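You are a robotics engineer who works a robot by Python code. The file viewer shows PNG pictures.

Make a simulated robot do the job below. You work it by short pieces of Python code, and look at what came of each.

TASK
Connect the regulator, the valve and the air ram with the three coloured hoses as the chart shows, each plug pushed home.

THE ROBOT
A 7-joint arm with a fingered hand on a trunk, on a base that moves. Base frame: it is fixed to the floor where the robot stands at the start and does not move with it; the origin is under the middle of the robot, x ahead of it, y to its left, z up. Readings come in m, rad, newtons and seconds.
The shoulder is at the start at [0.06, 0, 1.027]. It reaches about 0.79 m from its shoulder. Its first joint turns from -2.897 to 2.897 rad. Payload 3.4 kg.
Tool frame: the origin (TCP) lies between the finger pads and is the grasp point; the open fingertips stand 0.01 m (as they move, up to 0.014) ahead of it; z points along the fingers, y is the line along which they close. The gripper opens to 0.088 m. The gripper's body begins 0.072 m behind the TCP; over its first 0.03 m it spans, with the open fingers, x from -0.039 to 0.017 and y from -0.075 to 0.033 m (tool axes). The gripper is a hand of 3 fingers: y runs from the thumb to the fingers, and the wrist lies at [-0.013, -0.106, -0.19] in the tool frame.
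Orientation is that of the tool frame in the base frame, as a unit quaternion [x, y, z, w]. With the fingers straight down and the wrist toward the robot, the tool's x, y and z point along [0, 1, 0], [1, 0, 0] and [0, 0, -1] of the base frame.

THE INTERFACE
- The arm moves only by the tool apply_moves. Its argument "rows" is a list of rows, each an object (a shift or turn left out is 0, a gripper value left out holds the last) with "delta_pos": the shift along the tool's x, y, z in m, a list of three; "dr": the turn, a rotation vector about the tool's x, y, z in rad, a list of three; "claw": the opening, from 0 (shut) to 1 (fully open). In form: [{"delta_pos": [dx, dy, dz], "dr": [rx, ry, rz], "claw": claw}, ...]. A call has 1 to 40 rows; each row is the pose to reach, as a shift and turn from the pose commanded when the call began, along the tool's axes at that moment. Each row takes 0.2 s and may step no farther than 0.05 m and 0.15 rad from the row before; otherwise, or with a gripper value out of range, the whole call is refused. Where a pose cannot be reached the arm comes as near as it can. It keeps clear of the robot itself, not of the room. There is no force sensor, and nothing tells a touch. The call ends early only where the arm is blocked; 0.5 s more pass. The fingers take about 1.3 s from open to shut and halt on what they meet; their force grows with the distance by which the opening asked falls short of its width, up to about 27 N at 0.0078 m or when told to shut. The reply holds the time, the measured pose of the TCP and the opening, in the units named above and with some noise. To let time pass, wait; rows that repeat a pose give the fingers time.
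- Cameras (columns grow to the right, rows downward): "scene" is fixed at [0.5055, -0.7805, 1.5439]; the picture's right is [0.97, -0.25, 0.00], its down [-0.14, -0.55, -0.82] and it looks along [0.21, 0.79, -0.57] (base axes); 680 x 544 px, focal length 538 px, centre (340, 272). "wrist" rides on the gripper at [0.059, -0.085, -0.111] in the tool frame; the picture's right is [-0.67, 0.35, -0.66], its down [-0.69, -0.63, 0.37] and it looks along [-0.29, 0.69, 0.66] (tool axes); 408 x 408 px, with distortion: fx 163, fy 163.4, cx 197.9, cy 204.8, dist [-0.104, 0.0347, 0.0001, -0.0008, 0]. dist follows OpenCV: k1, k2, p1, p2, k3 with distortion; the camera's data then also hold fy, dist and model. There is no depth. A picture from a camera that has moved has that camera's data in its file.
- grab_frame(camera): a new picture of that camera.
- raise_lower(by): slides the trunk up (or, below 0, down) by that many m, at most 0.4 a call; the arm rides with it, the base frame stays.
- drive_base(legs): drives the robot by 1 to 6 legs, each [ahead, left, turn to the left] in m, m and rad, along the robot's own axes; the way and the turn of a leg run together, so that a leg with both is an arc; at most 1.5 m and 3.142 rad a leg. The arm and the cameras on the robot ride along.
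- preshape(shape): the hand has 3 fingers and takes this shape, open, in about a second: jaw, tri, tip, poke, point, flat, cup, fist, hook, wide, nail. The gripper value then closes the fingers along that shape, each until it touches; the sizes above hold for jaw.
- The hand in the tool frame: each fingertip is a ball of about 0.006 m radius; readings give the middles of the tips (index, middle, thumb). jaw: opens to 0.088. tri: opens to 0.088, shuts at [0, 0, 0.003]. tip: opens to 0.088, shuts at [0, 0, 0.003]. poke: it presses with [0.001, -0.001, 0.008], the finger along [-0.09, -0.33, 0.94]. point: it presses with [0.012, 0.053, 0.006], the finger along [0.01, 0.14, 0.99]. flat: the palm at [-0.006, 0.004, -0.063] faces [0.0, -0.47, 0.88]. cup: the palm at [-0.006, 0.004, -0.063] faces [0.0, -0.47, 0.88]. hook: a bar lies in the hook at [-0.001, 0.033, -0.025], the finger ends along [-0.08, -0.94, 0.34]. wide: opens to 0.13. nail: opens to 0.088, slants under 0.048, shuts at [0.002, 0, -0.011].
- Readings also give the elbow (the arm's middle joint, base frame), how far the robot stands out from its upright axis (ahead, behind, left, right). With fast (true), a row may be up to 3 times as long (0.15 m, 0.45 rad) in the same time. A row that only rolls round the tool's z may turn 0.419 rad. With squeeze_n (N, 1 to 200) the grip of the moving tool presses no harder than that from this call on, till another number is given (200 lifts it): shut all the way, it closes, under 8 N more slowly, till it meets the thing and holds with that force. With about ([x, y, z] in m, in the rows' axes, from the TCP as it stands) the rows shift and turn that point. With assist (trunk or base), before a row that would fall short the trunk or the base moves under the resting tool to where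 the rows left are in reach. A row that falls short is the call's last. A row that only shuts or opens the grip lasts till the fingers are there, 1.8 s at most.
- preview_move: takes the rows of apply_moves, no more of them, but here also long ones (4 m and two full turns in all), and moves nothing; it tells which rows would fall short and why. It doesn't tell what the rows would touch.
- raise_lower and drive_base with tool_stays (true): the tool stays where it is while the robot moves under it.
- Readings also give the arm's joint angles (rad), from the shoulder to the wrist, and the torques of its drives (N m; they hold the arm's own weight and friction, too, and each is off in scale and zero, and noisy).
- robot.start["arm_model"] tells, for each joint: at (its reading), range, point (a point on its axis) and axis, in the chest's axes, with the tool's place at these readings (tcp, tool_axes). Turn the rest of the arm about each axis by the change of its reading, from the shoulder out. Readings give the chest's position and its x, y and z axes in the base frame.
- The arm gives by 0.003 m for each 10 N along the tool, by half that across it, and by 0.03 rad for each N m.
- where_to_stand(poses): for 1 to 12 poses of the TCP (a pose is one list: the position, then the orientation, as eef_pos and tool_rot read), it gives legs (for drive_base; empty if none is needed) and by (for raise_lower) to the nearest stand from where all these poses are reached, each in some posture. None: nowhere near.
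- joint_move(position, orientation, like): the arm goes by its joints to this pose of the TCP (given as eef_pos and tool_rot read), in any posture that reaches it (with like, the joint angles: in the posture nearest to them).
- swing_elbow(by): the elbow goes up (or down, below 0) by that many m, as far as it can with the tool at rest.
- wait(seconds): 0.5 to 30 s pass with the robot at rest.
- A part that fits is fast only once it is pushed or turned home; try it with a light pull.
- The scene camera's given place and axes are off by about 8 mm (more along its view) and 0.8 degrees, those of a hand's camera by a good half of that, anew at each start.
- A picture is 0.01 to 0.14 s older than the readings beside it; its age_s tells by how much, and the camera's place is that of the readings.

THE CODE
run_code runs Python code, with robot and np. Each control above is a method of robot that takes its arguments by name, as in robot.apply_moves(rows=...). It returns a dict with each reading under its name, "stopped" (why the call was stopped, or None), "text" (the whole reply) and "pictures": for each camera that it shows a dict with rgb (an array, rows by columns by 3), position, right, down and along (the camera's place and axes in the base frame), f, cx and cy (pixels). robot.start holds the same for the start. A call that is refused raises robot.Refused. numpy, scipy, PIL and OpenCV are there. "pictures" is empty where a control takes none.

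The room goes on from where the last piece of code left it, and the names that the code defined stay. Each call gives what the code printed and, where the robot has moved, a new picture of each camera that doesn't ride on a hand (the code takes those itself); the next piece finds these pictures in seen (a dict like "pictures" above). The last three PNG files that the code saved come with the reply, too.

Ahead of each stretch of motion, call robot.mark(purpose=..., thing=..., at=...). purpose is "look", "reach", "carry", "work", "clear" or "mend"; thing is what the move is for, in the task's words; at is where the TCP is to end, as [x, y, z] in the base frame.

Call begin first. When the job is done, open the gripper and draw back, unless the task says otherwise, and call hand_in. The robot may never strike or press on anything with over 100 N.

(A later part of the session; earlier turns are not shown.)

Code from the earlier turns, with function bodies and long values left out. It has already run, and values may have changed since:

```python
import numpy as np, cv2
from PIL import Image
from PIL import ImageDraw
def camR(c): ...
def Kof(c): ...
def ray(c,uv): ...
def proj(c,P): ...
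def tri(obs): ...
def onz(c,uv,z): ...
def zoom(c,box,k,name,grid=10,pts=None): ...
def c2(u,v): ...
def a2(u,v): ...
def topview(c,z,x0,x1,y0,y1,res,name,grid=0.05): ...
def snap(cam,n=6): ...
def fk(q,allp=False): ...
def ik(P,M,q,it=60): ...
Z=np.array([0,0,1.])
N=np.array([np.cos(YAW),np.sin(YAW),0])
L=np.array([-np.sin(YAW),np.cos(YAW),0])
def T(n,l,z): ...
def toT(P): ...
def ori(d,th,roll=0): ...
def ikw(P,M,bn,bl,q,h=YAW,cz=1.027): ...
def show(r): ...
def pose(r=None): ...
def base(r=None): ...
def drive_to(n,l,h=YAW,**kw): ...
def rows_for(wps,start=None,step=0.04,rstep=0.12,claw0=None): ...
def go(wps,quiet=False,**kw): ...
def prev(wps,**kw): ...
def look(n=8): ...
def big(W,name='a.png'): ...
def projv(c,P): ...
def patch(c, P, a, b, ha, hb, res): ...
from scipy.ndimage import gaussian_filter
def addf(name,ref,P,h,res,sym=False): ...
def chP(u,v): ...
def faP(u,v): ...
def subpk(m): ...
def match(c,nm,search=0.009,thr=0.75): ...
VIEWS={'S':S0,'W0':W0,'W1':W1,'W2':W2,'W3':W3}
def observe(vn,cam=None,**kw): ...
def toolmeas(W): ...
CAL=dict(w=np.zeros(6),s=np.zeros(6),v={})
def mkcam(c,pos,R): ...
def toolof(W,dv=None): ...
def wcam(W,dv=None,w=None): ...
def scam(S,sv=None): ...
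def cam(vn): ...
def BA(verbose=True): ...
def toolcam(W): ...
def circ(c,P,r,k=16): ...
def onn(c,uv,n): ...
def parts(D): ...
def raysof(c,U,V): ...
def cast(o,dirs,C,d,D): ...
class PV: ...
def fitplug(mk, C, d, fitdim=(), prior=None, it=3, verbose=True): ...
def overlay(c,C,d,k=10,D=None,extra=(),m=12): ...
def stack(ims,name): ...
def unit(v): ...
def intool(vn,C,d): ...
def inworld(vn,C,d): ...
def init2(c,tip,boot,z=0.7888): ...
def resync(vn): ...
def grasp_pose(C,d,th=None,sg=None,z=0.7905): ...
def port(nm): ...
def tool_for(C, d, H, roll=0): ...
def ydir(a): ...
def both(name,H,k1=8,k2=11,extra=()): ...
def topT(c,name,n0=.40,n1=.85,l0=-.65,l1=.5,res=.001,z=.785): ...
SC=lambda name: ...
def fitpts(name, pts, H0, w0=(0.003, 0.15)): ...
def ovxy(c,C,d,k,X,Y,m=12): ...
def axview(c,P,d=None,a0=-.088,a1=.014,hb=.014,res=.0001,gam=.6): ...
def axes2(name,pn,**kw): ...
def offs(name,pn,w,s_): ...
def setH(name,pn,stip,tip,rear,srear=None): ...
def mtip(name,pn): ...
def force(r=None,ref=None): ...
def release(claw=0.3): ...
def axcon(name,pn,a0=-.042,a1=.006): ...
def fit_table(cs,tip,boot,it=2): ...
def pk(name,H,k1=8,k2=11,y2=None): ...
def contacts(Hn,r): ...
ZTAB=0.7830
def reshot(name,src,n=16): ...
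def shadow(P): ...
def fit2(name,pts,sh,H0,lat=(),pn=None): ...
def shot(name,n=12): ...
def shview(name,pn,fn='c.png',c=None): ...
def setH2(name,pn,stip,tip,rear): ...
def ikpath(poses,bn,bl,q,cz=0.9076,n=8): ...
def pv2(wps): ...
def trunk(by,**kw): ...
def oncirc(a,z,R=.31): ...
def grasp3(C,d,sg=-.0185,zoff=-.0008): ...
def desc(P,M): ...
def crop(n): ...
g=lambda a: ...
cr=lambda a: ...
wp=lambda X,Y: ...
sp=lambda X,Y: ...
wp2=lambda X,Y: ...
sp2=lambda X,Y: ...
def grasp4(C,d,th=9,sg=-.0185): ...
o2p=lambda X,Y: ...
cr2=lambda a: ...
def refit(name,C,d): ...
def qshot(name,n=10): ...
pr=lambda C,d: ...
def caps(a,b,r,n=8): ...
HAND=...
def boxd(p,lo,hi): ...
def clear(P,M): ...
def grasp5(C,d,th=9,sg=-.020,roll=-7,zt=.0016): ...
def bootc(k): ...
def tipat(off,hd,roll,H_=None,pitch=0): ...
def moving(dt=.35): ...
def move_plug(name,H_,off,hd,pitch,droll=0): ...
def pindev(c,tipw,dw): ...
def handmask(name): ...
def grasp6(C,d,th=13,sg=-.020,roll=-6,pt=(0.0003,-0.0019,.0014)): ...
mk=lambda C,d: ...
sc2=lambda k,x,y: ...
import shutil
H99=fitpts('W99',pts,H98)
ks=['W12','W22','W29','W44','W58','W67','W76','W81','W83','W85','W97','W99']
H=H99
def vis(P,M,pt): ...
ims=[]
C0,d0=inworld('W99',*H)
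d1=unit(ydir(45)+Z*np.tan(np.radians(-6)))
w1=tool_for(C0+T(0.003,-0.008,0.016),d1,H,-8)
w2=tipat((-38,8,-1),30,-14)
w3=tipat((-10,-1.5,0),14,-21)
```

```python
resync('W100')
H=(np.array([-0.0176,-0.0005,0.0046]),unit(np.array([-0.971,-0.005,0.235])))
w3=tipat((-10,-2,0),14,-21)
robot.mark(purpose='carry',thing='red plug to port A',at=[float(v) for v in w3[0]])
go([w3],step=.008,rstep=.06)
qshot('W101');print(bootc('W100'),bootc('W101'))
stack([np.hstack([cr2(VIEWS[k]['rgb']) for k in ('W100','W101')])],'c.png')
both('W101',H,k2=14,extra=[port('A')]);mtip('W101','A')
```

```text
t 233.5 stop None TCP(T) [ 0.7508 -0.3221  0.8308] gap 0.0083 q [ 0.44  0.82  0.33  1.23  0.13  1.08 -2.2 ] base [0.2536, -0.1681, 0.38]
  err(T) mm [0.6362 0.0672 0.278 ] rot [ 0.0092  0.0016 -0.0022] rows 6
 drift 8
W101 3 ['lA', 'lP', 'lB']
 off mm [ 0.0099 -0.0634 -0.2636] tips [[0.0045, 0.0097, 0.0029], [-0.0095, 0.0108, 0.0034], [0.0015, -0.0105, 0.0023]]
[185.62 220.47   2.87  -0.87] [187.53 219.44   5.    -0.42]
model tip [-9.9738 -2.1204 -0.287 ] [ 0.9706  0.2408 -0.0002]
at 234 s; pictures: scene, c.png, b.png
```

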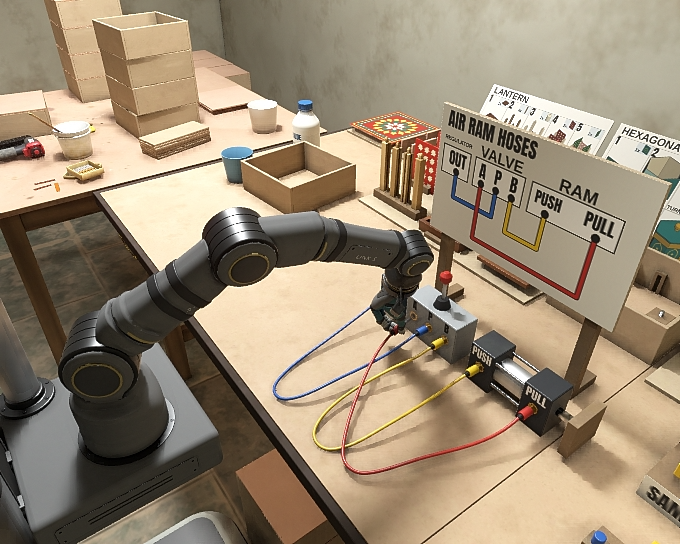

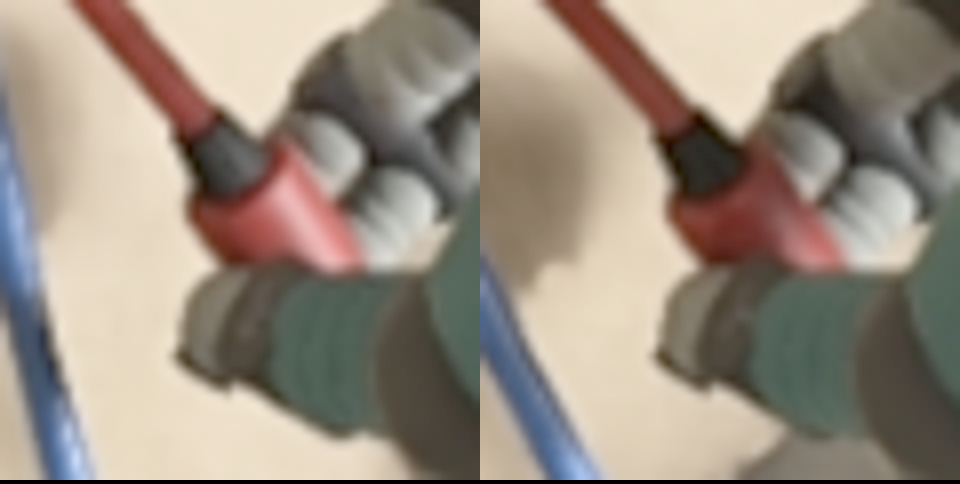

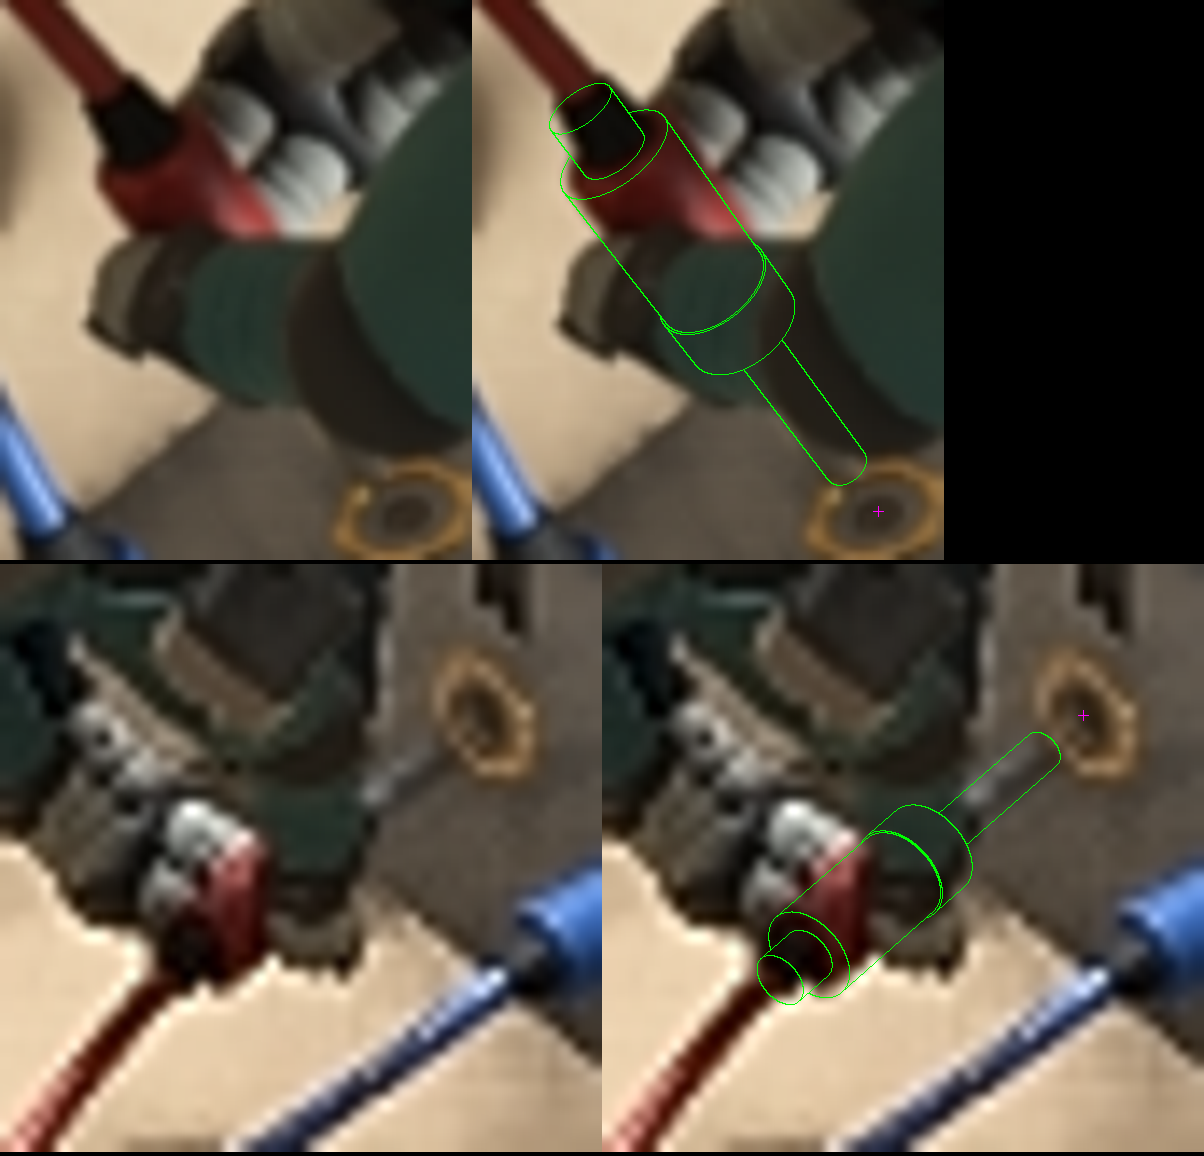

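```python
def axc(name,pt,d,a0=-.04,a1=.012,cams=None):
    ims=[]
    for c in cams or (cam(name),SC(name)):
        v=c['position']-pt;v=unit(v-d*(v@d));b=np.cross(v,d)
        if b@Z>0: b=-b
        res=.00005;im=patch(c,pt+d*(a0+a1)/2,d,b,(a1-a0)/2,.010,res).astype(float)
        roi=im[60:-60,int((-.022-a0)/res):int((-.009-a0)/res)]
        lo,hi=np.percentile(roi.mean(2),[25 if 'dist' in c else 1,99]);lo-=10;hi+=10
        im=np.clip((im-roi.mean((0,1))+roi.mean()-lo)/(hi-lo),0,1)*255
        im=Image.fromarray(im.astype('u1'));D=ImageDraw.Draw(im);cy=(im.size[1]-1)/2
        for s_ in np.arange(np.ceil(a0/.005)*.005,a1,.005):
            x=(s_-a0)/res
            for o in(-.003,0,.003): D.line([x-4,cy+o/res,x+4,cy+o/res],fill=(0,255,0) if o==0 else (255,0,255))
            D.text((x-8,8),'%d'%round(s_*1000),fill=(255,0,255))
        D.text((4,im.size[1]-14),'down = %s'%toT(b).round(2),fill=(255,0,0));ims.append(np.array(im))
    stack(ims,'b.png')
C,d=inworld('W101',*H);tip=C+d*.029
pt=tip+d*((port('A')-tip)@N)/(d@N);print('axis meets port plane at',toT(pt-port('A'))*1000)
Wn=snap('wrist',20);Sn=snap('scene',20)
cw=dict(cam('W101'));cw['rgb']=Wn['rgb'];cs=dict(SC('W101'));cs['rgb']=Sn['rgb']
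axc('W101',pt,d,cams=(cw,cs))
shview('W101','A',c=cw)
print(np.abs(gaussian_filter(Wn['rgb'][205:265,170:230].astype(float)-VIEWS['W101']['rgb'][205:265,170:230],(1,1,0))).max())
Image.fromarray(g(np.array(Image.fromarray(Wn['rgb'][200:320,140:260]).resize((960,960),Image.BICUBIC)))).save('a.png')
```

```text
axis meets port plane at [ 0.      0.3546 -0.2886]
1.5818884503240236
at 234 s; pictures: b.png, c.png, a.png
```

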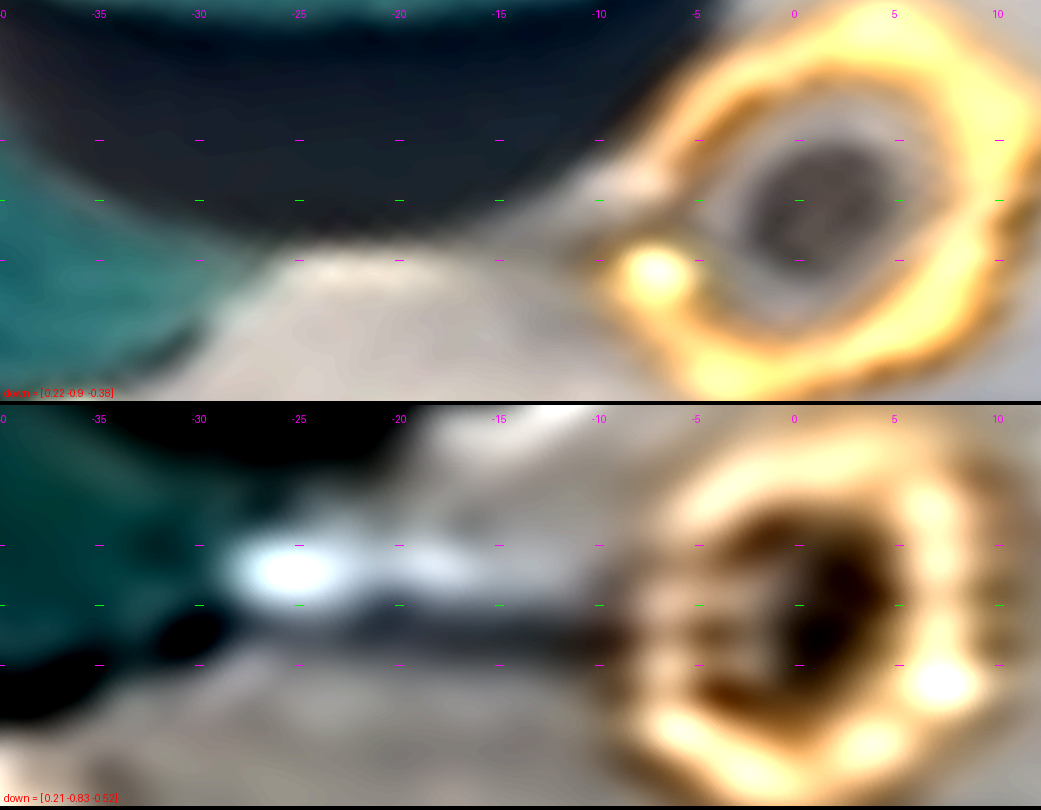

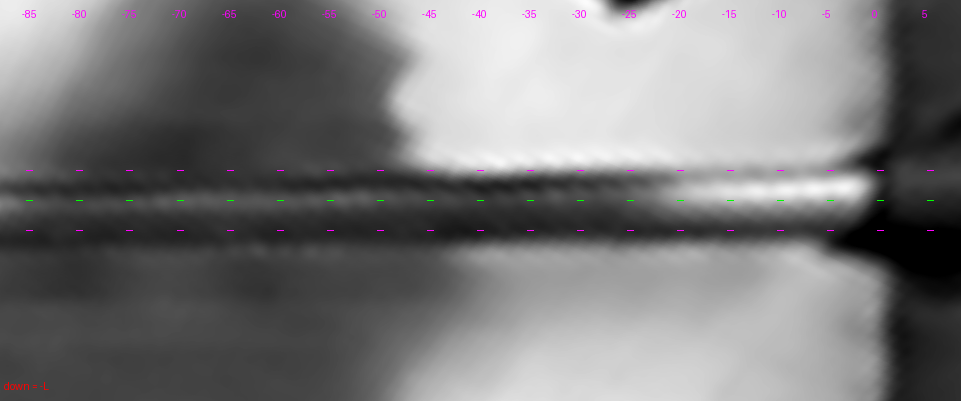

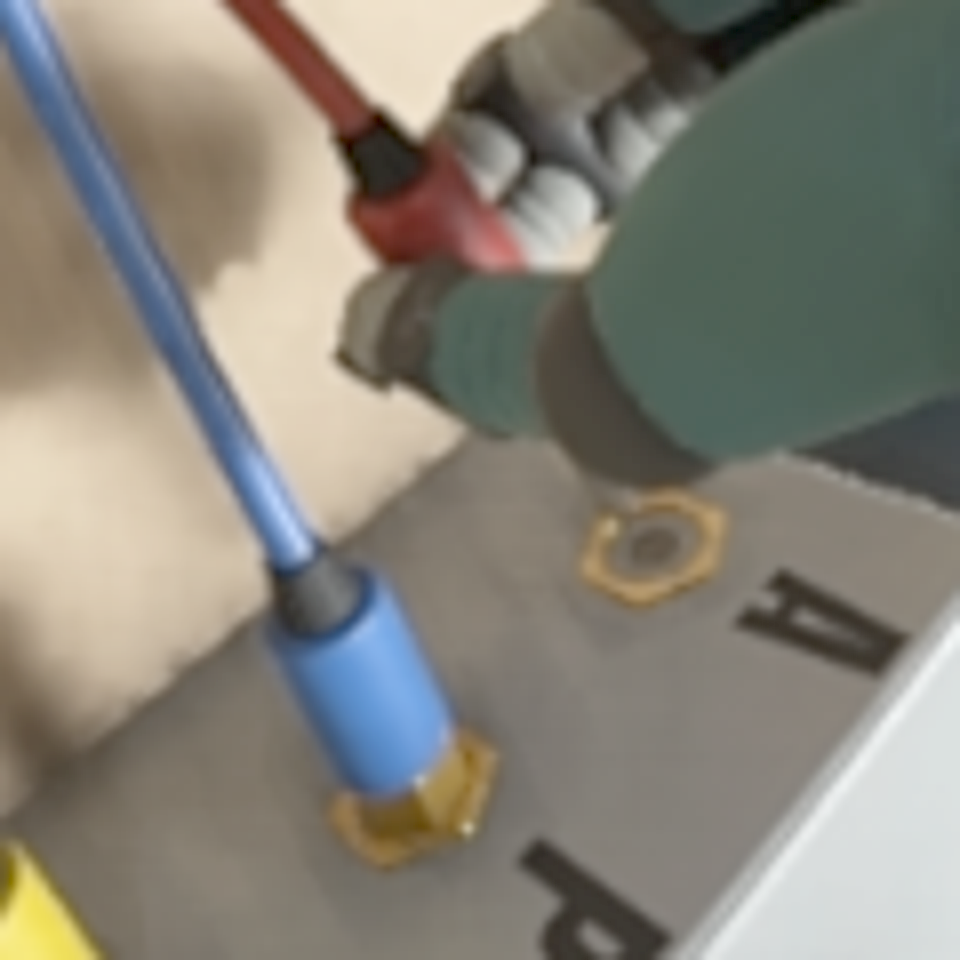

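```python
ims=[]
for c in (cw,cs):
    n0,n1,l0,l1,res=.72,.82,-.40,-.28,.00015
    im=patch(c,T((n0+n1)/2,(l0+l1)/2,ZTAB),-L,-N,(l1-l0)/2,(n1-n0)/2,res);im=Image.fromarray(g(im));D=ImageDraw.Draw(im)
    for s_ in np.arange(-.035,.0291,.004):
        n,l=shadow(C+d*s_);x,y=(l1-l)/res,(n1-n)/res;D.ellipse([x-2,y-2,x+2,y+2],fill=(0,255,0) if s_>0 else (255,0,0))
    ims.append(np.array(im))
stack(ims,'c.png')
u,v=projv(cs,port('A')).round().astype(int)
Image.fromarray(g(np.array(Image.fromarray(cs['rgb'][v-25:v+55,u-45:u+35]).resize((960,960),Image.BICUBIC)))).save('a.png')
```

```text
at 234 s; pictures: c.png, a.png
```

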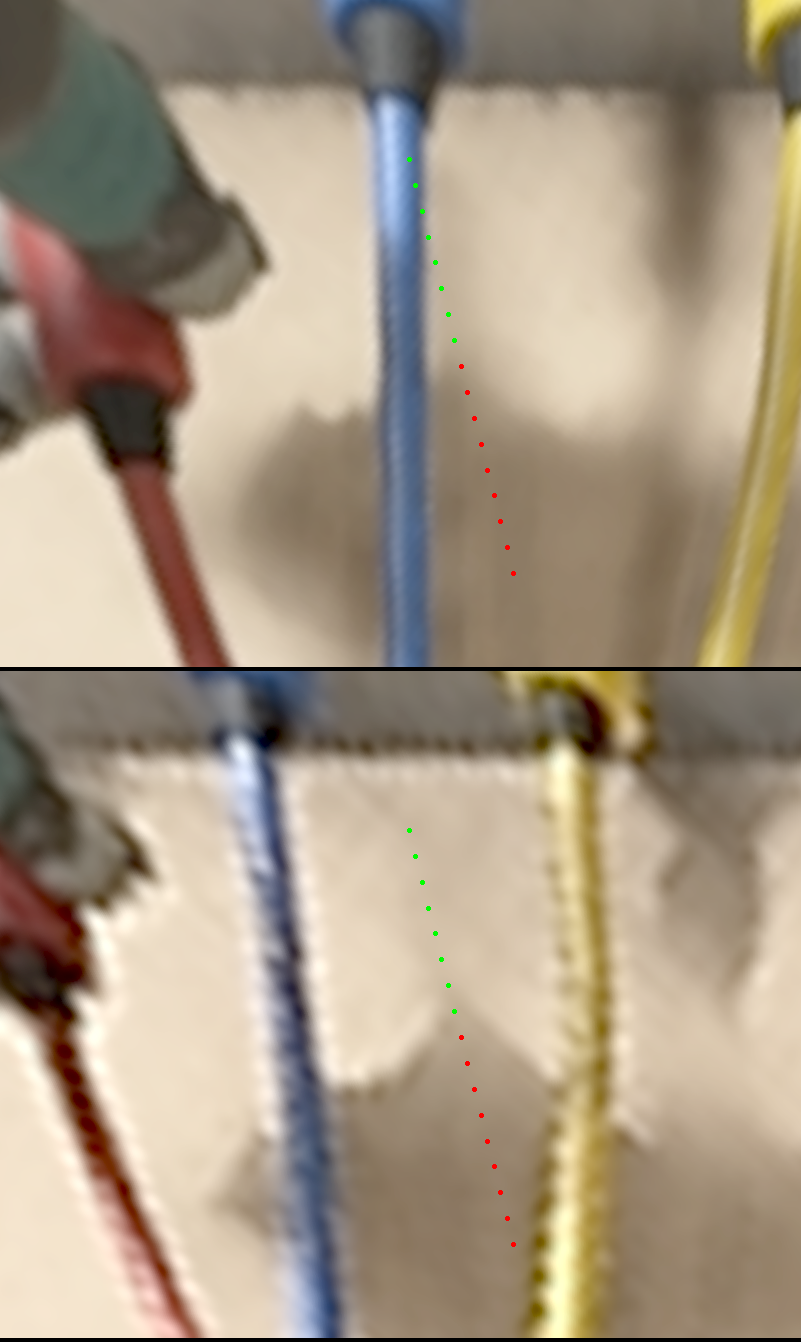

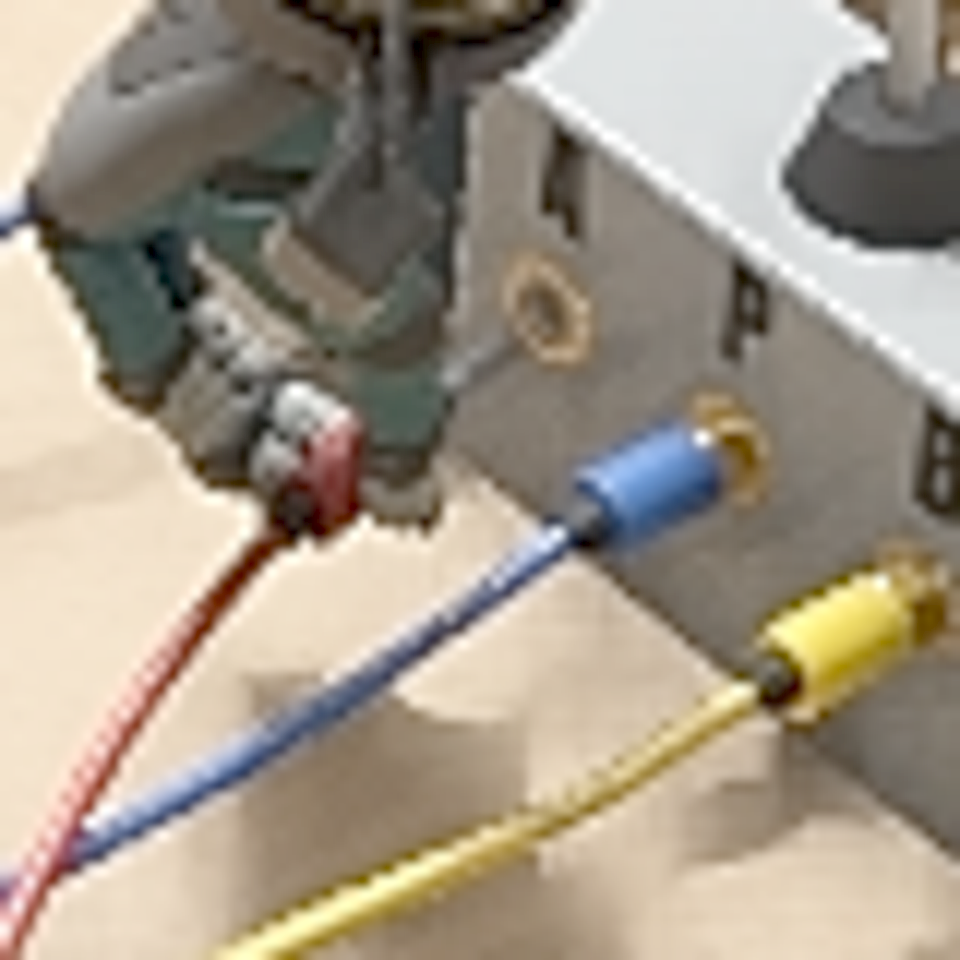

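```python
Sn=snap('scene',40);cs['rgb']=Sn['rgb']
a=shadow(C+d*.029);b_=shadow(C+d*.0);A3=T(*a,ZTAB);B3=T(*b_,ZTAB);e=unit(A3-B3);f=np.cross(Z,e)
res=.0002
def strip(c): return patch(c,(A3+B3)/2,-f,-e,.02,.03,res).astype(float).mean(2)
I=strip(cs);Iw=strip(cw)
def nrm(I,lo=None,hi=None):
    roi=I[80:200,70:130];lo,hi=np.percentile(roi,[2,98]);return np.clip((I-lo+5)/(hi-lo+10),0,1)*255
im=np.hstack([nrm(I),nrm(Iw)]);im=Image.fromarray(np.dstack([im]*3).astype('u1')).resize((im.shape[1]*3,im.shape[0]*3),Image.BICUBIC);D=ImageDraw.Draw(im)
for x0 in(I.shape[1]*1.5,I.shape[1]*4.5):
    for y in np.arange(-.0145,.015,.0029): D.line([x0,450+y/res*3-3,x0,450+y/res*3+3],fill=(0,255,0))
im.save('c.png')
print(I.shape)
for y0,y1 in((85,125),(125,165),(165,205)):
    print(np.round(I[y0:y1].mean(0)[55:146:5],1))
```

```text
(301, 201)
[178.8 178.  177.4 175.8 172.7 168.2 164.1 161.4 158.5 155.  152.4 151.1 150.6 151.  151.6 151.3 150.6 150.  150.1]
[187.7 184.8 181.5 177.7 173.1 167.7 162.5 159.7 158.6 157.7 156.3 155.2 155.  155.4 156.  156.6 157.7 159.7 161.6]
[189.6 188.  185.9 182.8 177.9 172.1 165.7 159.5 155.5 155.5 158.3 161.7 164.7 166.2 165.4 163.3 161.8 161.9 163.8]
at 234 s; pictures: c.png
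```

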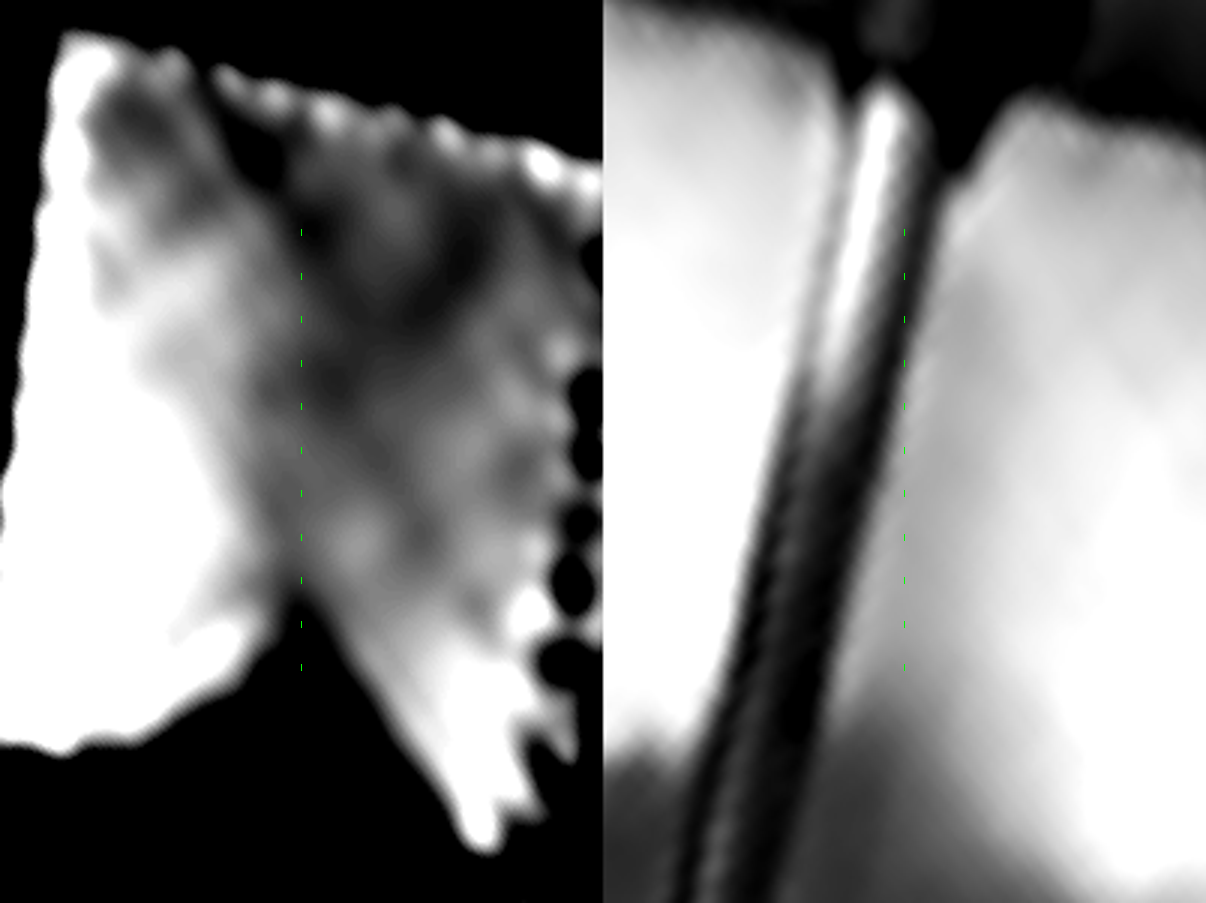

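```python
tipw=C+d*.029+T(-.0001,.0005,-.0001);rearw=C-d*.031
dn=unit(tipw-rearw);H=intool('W101',tipw-dn*.029,dn);print(H)
resync('W101')
def tp(x,hd,roll,x0=2.): return tipat((x,(x-x0)*np.tan(np.radians(hd)),0),hd,roll)
wa=tp(-2,12.5,-21);wb=tp(4.2,11.5,-21)
REF=VIEWS['W101']['r']
robot.mark(purpose='work',thing='red plug into port A',at=[float(v) for v in wb[0]])
go([(wa[0],wa[1],None,.004),(wb[0],wb[1],None,.002)],rstep=.03)
print('force',force(ref=REF))
qshot('W102');mtip('W102','A')
stack([np.hstack([cr2(VIEWS[k]['rgb']) for k in ('W101','W102')])],'c.png')
both('W102',H,k2=14,extra=[port('A')]);shutil.copy('b.png','a.png')
C,d=inworld('W102',*H);axc('W102',port('A')+N*.002,d)
```

```text
(array([-0.0176, -0.0002,  0.0046]), array([-0.9723,  0.0035,  0.2339]))
t 235.4 stop None TCP(T) [ 0.7635 -0.318   0.8304] gap 0.0079 q [ 0.4   0.86  0.31  1.16  0.12  1.09 -2.13] base [0.2536, -0.1681, 0.38]
  err(T) mm [-0.3993 -0.1972 -0.1556] rot [-0.0037  0.001   0.0016] rows 7
force [ 0.1591 -0.6719  1.385 ]
 drift 8
W102 3 ['lA', 'lP', 'lB']
 off mm [-0.1991  0.3139  0.3857] tips [[0.0025, 0.008, 0.0026], [-0.0094, 0.0112, 0.0037], [-0.0009, -0.0109, 0.0017]]
model tip [3.9717 0.9151 0.2614] [ 0.9793  0.2024 -0.0031]
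at 235 s; pictures: scene, c.png, a.png, b.png
```

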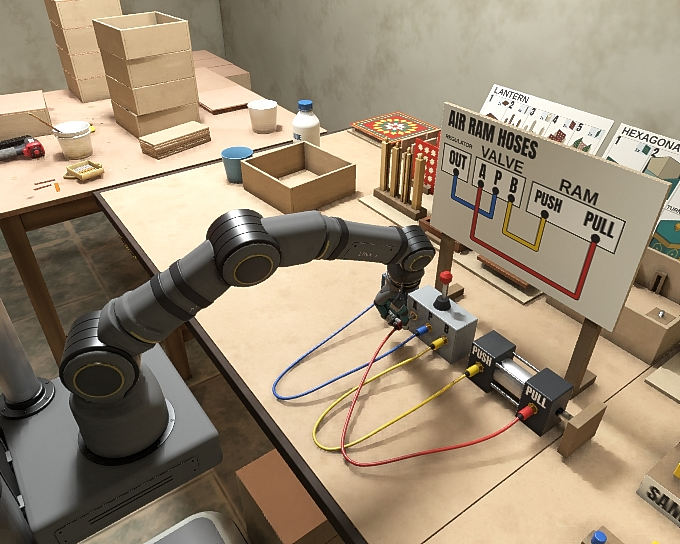

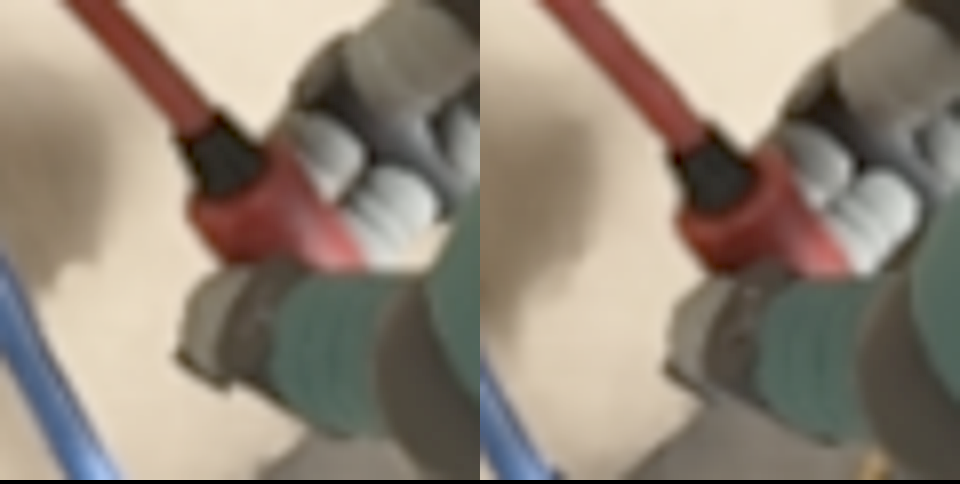

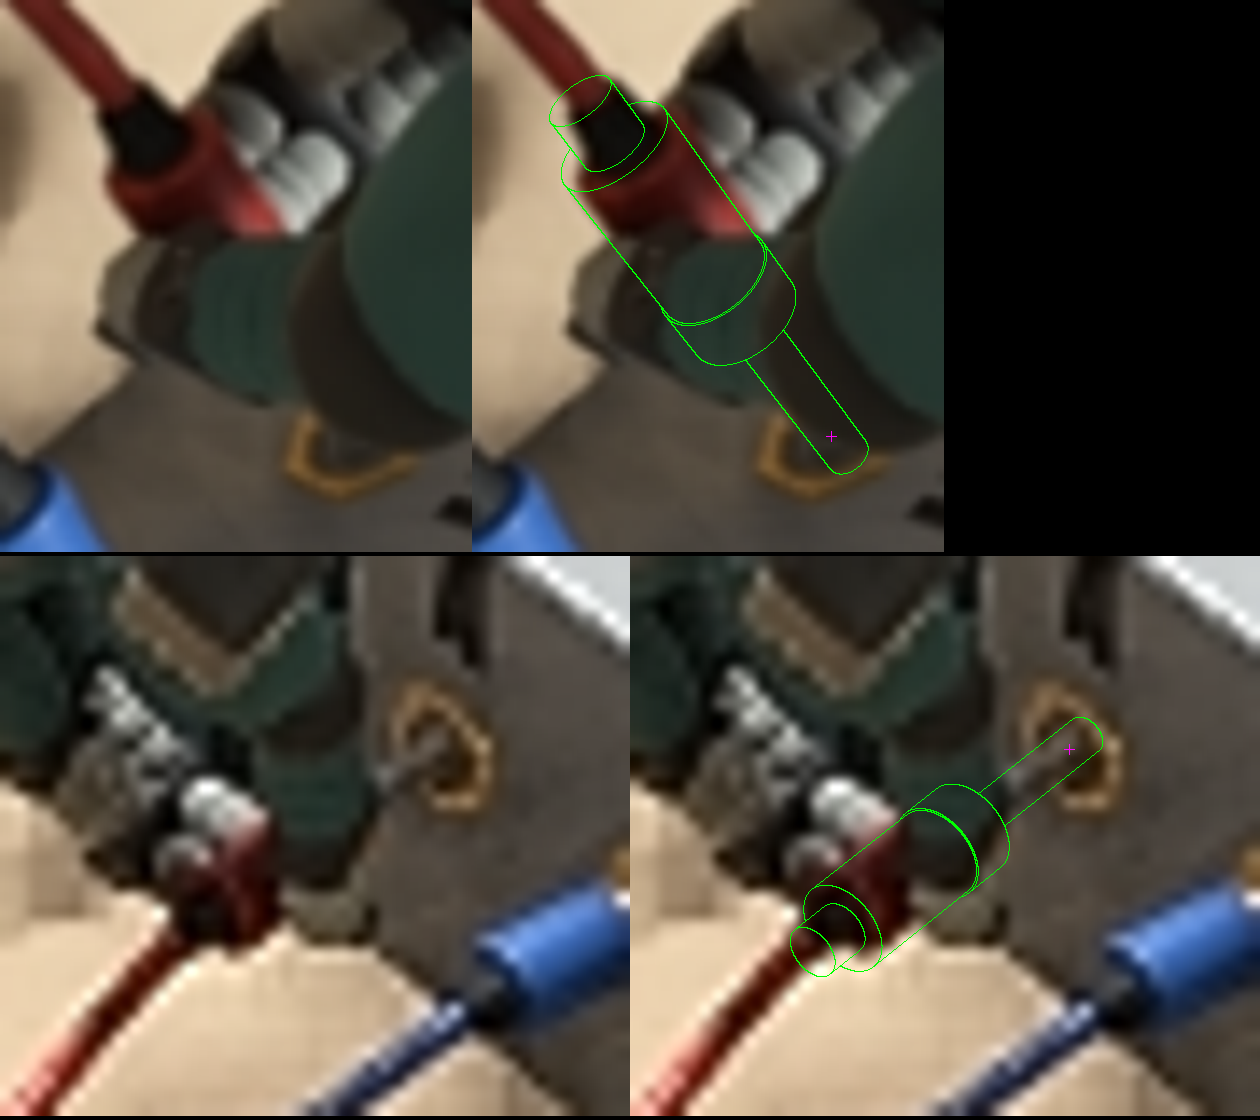

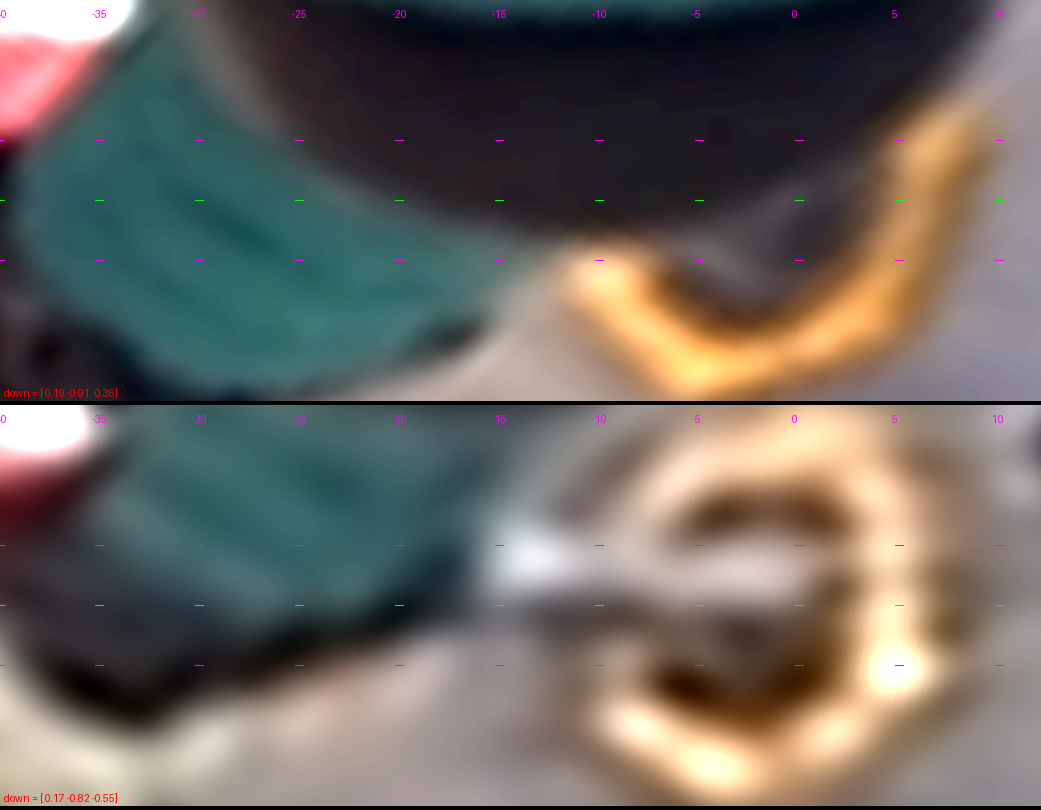

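```python
C,d=inworld('W102',*H);lat=unit(np.cross(Z,d))
tipw=port('A')+T(6.2,0.7,0)/1000;rearw=C+d*(-.0335+.0023)+(lat*.88+Z*.47)*.0013
dn=unit(tipw-rearw);H=intool('W102',tipw-dn*.029,dn);print(H,toT(dn))
resync('W102')
h0=np.degrees(np.arctan2(dn@L,dn@N))
def mp(x,hd,x0=3.5,pitch=0): return move_plug('W102',H,(x,(x-x0)*np.tan(np.radians(hd)),0),hd,pitch)
ws=[mp(7,6),mp(8.5,2.5),mp(10.5,0)]
for w_ in ws+[mp(30,0),mp(40,0)]:print(desc(*w_),clear(*w_))
robot.mark(purpose='work',thing='red plug into port A',at=[float(v) for v in ws[-1][0]])
go(ws,step=.003,rstep=.04)
print('force',force(ref=REF))
qshot('W103');mtip('W103','A')
stack([np.hstack([cr2(VIEWS[k]['rgb']) for k in ('W102','W103')])],'c.png')
both('W103',H,k2=14,extra=[port('A')]);shutil.copy('b.png','a.png')
stack([axview(cam('W103'),port('A'))[0],axview(SC('W103'),port('A'))[0]],'b.png')
```

```text
(array([-0.0198, -0.0001,  0.0049]), array([-0.9664, -0.0185,  0.2565])) [ 0.9846  0.174  -0.017 ]
(array([ 0.764 , -0.3144,  0.8301]), 'lean', np.float64(16.9), 'roll', np.float64(-19.3)) {'lever': 57, 'knob': 53, 'valve': 28, 'reg': 36, 'Pplug': 7, 'OUTplug': 23, 'table': 36}
(array([ 0.7653, -0.3115,  0.8301]), 'lean', np.float64(15.7), 'roll', np.float64(-20.3)) {'lever': 58, 'knob': 48, 'valve': 26, 'reg': 31, 'Pplug': 10, 'OUTplug': 19, 'table': 36}
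(array([ 0.7672, -0.3096,  0.8301]), 'lean', np.float64(14.9), 'roll', np.float64(-21.0)) {'lever': 58, 'knob': 44, 'valve': 23, 'reg': 27, 'Pplug': 12, 'OUTplug': 17, 'table': 36}
(array([ 0.7867, -0.3096,  0.8301]), 'lean', np.float64(14.9), 'roll', np.float64(-21.0)) {'lever': 39, 'knob': 27, 'valve': 4, 'reg': 8, 'Pplug': 12, 'OUTplug': 17, 'table': 36}
(array([ 0.7967, -0.3096,  0.8301]), 'lean', np.float64(14.9), 'roll', np.float64(-21.0)) {'lever': 30, 'knob': 19, 'valve': -6, 'reg': 0, 'Pplug': 12, 'OUTplug': 17, 'table': 36}
t 237.1 stop None TCP(T) [ 0.7687 -0.3096  0.8303] gap 0.008 q [ 0.36  0.82  0.28  1.22  0.14  0.97 -1.96] base [0.2536, -0.1681, 0.38]
  err(T) mm [1.4918 0.0533 0.1938] rot [-0.0006 -0.0031 -0.0019] rows 6
force [ 1.091  -1.0493 -0.1428]
 drift 3
W103 3 ['lA', 'lP', 'lB']
 off mm [ 0.1583 -0.5507 -0.1609] tips [[0.0038, 0.0093, 0.0023], [-0.0094, 0.0112, 0.0037], [-0.0009, -0.0109, 0.0017]]
model tip [10.6576 -0.6689 -0.076 ] [ 1.     -0.0012  0.0019]
at 237 s; pictures: scene, c.png, a.png, b.png
```

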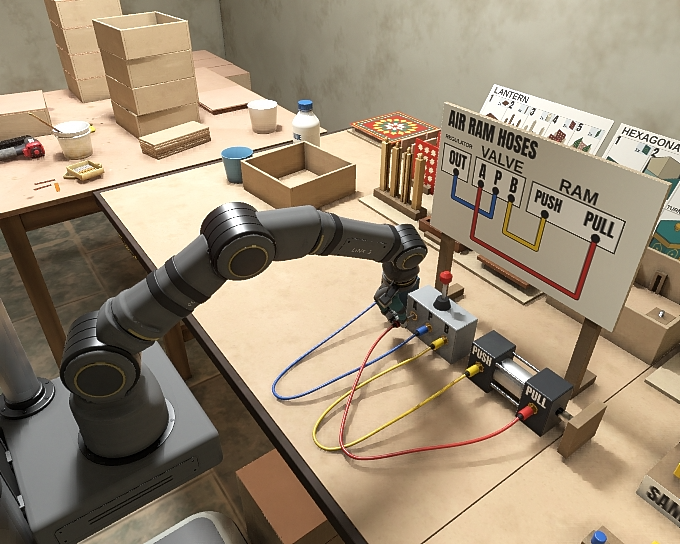

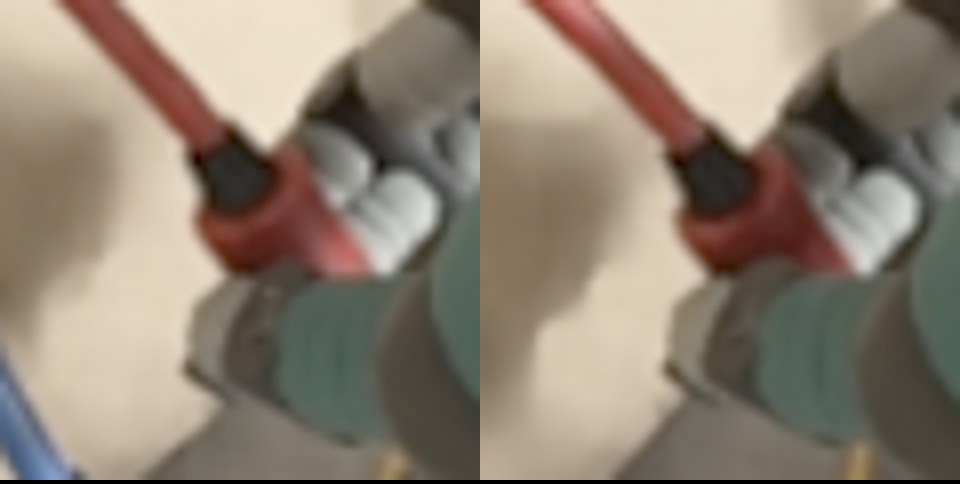

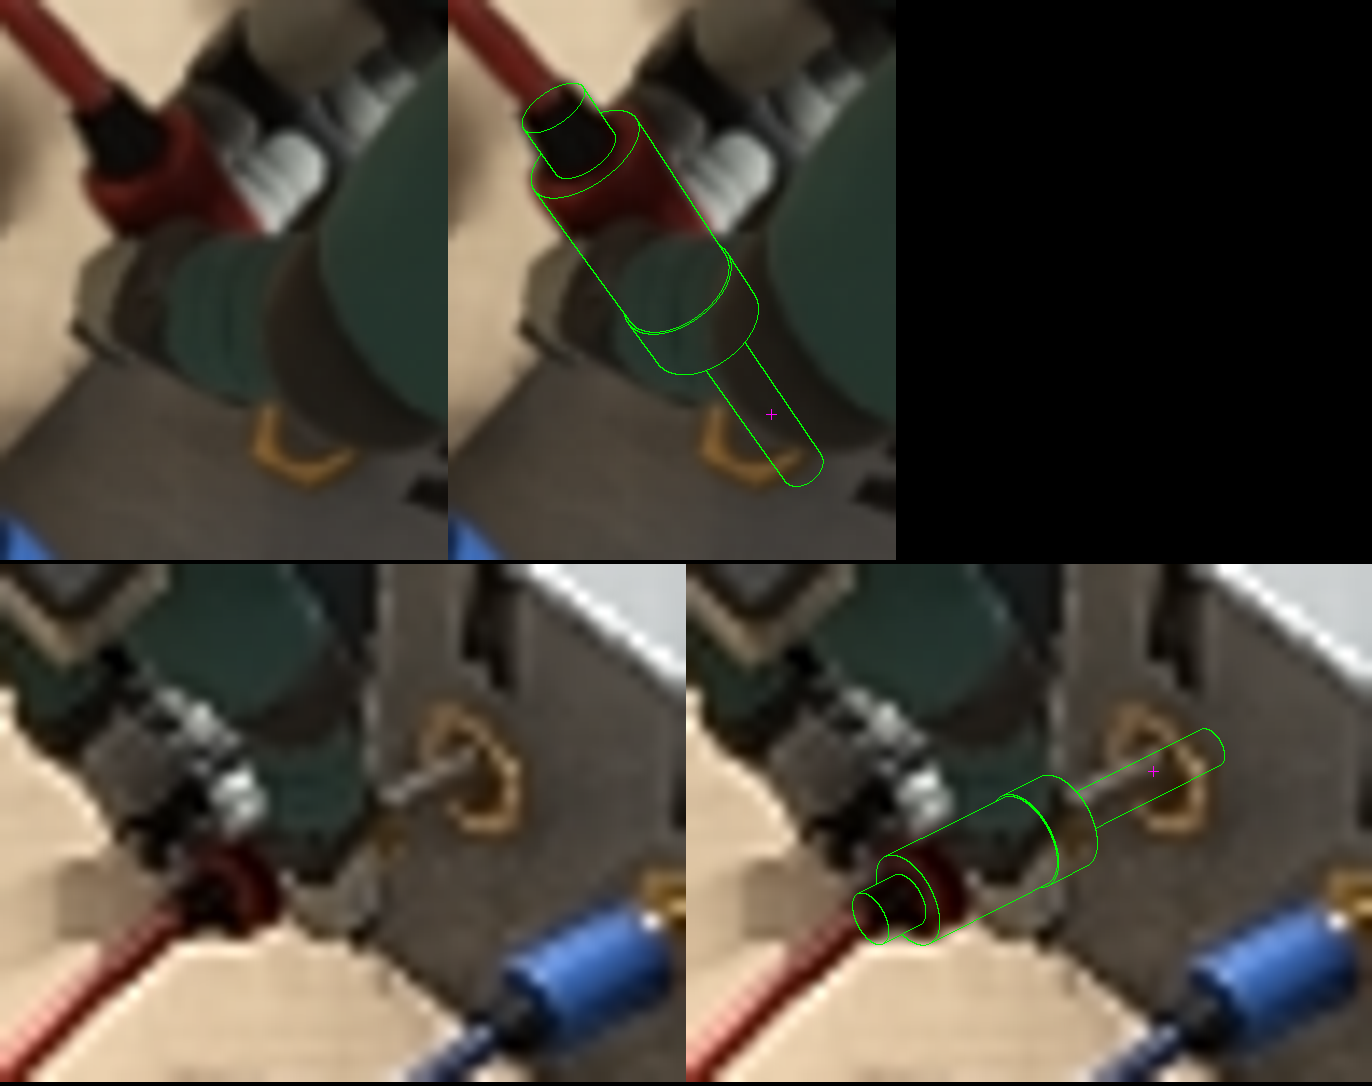

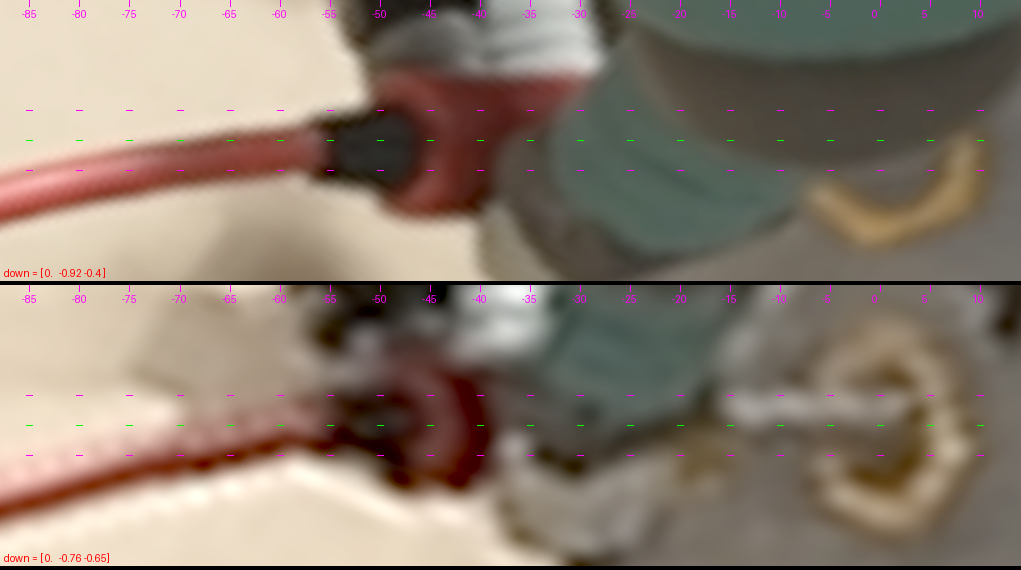

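```python
for k in ('W13','W14','W15','W16','W17','W18','W22','W23','W24','W32','W33','W34','W35','W60','W61','W62','W63','W103'):
    V=VIEWS[k];P,M=toolof(V,CAL['v'][k]);print(k,desc(P,M),'cmd',toT(V['cmd'][0]).round(4),clear(P,M)['valve'],clear(P,M)['reg'])
print([(np.round(c*1000).tolist(),round(r*1000)) for c,r in HAND])
P,M=toolof(VIEWS['W103'],CAL['v']['W103'])
for c,r in HAND:
    p=toT(P+N*.025+M@c);print(p.round(3),round(r*1000),round((p[0]+r)*1000)) if p[0]+r>.80 else None
```

```text
W13 (array([ 0.7633, -0.2285,  0.8317]), 'lean', np.float64(9.9), 'roll', np.float64(-27.7)) cmd [ 0.7636 -0.2271  0.8306] 49 27
W14 (array([ 0.7789, -0.227 ,  0.8308]), 'lean', np.float64(9.6), 'roll', np.float64(-27.7)) cmd [ 0.7836 -0.2264  0.8306] 38 12
W15 (array([ 0.7872, -0.2279,  0.8307]), 'lean', np.float64(9.4), 'roll', np.float64(-27.6)) cmd [ 0.7916 -0.2271  0.8303] 32 3
W16 (array([ 0.7916, -0.2275,  0.8309]), 'lean', np.float64(9.6), 'roll', np.float64(-27.6)) cmd [ 0.7966 -0.2271  0.83  ] 30 -1
W17 (array([ 0.7939, -0.2275,  0.8309]), 'lean', np.float64(9.4), 'roll', np.float64(-27.6)) cmd [ 0.8001 -0.2274  0.8297] 29 -3
W18 (array([ 0.7906, -0.2282,  0.8307]), 'lean', np.float64(10.0), 'roll', np.float64(-27.7)) cmd [ 0.7886 -0.2274  0.8297] 31 0
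W22 (array([ 0.7645, -0.3524,  0.8311]), 'lean', np.float64(8.8), 'roll', np.float64(-32.7)) cmd [ 0.7644 -0.3524  0.8311] 26 47
W23 (array([ 0.7908, -0.3528,  0.8317]), 'lean', np.float64(8.4), 'roll', np.float64(-32.7)) cmd [ 0.7964 -0.3531  0.8308] 0 32
W24 (array([ 0.7879, -0.3529,  0.8308]), 'lean', np.float64(9.1), 'roll', np.float64(-32.8)) cmd [ 0.7859 -0.3531  0.8308] 3 33
W32 (array([ 0.7608, -0.3974,  0.8296]), 'lean', np.float64(23.7), 'roll', np.float64(-15.8)) cmd [ 0.7603 -0.3986  0.8288] 30 97
W33 (array([ 0.7882, -0.399 ,  0.8274]), 'lean', np.float64(23.5), 'roll', np.float64(-15.4)) cmd [ 0.7923 -0.4001  0.8282] 3 90
W34 (array([ 0.7914, -0.3995,  0.8268]), 'lean', np.float64(23.5), 'roll', np.float64(-15.6)) cmd [ 0.7963 -0.4001  0.8282] 0 90
W35 (array([ 0.7891, -0.3993,  0.8263]), 'lean', np.float64(23.9), 'roll', np.float64(-15.8)) cmd [ 0.7858 -0.4001  0.8282] 2 90
W60 (array([ 0.764 , -0.6075,  0.8292]), 'lean', np.float64(15.4), 'roll', np.float64(-41.5)) cmd [ 0.7646 -0.6067  0.8299] 119 281
W61 (array([ 0.7882, -0.6052,  0.8307]), 'lean', np.float64(14.9), 'roll', np.float64(-41.4)) cmd [ 0.794  -0.6067  0.8297] 109 275
W62 (array([ 0.7907, -0.6062,  0.8313]), 'lean', np.float64(14.9), 'roll', np.float64(-41.3)) cmd [ 0.7978 -0.6075  0.8297] 109 276
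W63 (array([ 0.7883, -0.6064,  0.8314]), 'lean', np.float64(15.5), 'roll', np.float64(-41.5)) cmd [ 0.7868 -0.6075  0.8297] 110 276
W103 (array([ 0.7674, -0.3102,  0.8299]), 'lean', np.float64(14.9), 'roll', np.float64(-21.1)) cmd [ 0.7672 -0.3096  0.8301] 23 27
[([-13.0, -55.0, -122.0], 31), ([-13.0, -62.0, -132.0], 31), ([-13.0, -70.0, -141.0], 31), ([-13.0, -77.0, -151.0], 31), ([-13.0, -84.0, -161.0], 31), ([-13.0, -91.0, -171.0], 31), ([-13.0, -99.0, -180.0], 31), ([-13.0, -106.0, -190.0], 31), ([-13.0, -106.0, -190.0], 42), ([-4.0, 16.0, -66.0], 21), ([-5.0, 8.0, -72.0], 21), ([-6.0, 0.0, -77.0], 21), ([-8.0, -8.0, -83.0], 21), ([-9.0, -16.0, -88.0], 21), ([-10.0, -24.0, -94.0], 21), ([-11.0, -32.0, -99.0], 21), ([-13.0, -40.0, -105.0], 21), ([-5.0, -40.0, -85.0], 16), ([-4.0, -40.0, -79.0], 16), ([-4.0, -41.0, -74.0], 16), ([-3.0, -41.0, -68.0], 16), ([-2.0, -42.0, -62.0], 16), ([-1.0, -42.0, -56.0], 16), ([-1.0, -43.0, -51.0], 16), ([0.0, -43.0, -45.0], 16), ([0.0, -43.0, -45.0], 9), ([0.0, -39.0, -39.0], 9), ([0.0, -36.0, -32.0], 9), ([0.0, -32.0, -26.0], 9), ([0.0, -29.0, -19.0], 9), ([0.0, -25.0, -13.0], 9), ([0.0, -22.0, -6.0], 9), ([0.0, -18.0, 0.0], 9), ([-13.0, 30.0, -55.0], 10), ([-13.0, 31.0, -51.0], 10), ([-12.0, 33.0, -46.0], 10), ([-12.0, 34.0, -42.0], 10), ([-12.0, 36.0, -37.0], 10), ([-12.0, 37.0, -33.0], 10), ([-11.0, 39.0, -28.0], 10), ([-11.0, 40.0, -24.0], 10), ([-11.0, 40.0, -24.0], 8), ([-11.0, 37.0, -21.0], 8), ([-10.0, 33.0, -17.0], 8), ([-10.0, 30.0, -14.0], 8), ([-10.0, 26.0, -10.0], 8), ([-10.0, 23.0, -7.0], 8), ([-9.0, 19.0, -3.0], 8), ([-9.0, 16.0, 0.0], 8), ([62.0, -92.0, -118.0], 20)]
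[ 0.774 -0.318  0.963] 31 805
[ 0.772 -0.321  0.974] 31 803
[ 0.769 -0.325  0.986] 31 800
[ 0.791 -0.328  0.844] 9 800
[ 0.793 -0.327  0.836] 9 802
[ 0.791 -0.262  0.867] 10 801
[ 0.792 -0.262  0.863] 10 801
[ 0.793 -0.262  0.858] 10 802
[ 0.794 -0.263  0.853] 10 803
[ 0.794 -0.263  0.849] 10 804
[ 0.795 -0.263  0.844] 10 805
[ 0.796 -0.263  0.84 ] 10 806
[ 0.796 -0.263  0.84 ] 8 804
[ 0.797 -0.268  0.838] 8 805
[ 0.797 -0.272  0.836] 8 805
[ 0.798 -0.277  0.834] 8 806
[ 0.799 -0.281  0.832] 8 807
[ 0.799 -0.285  0.83 ] 8 807
[ 0.8   -0.29   0.828] 8 808
[ 0.801 -0.294  0.826] 8 809
at 237 s; pictures: none, as the robot has not moved
```

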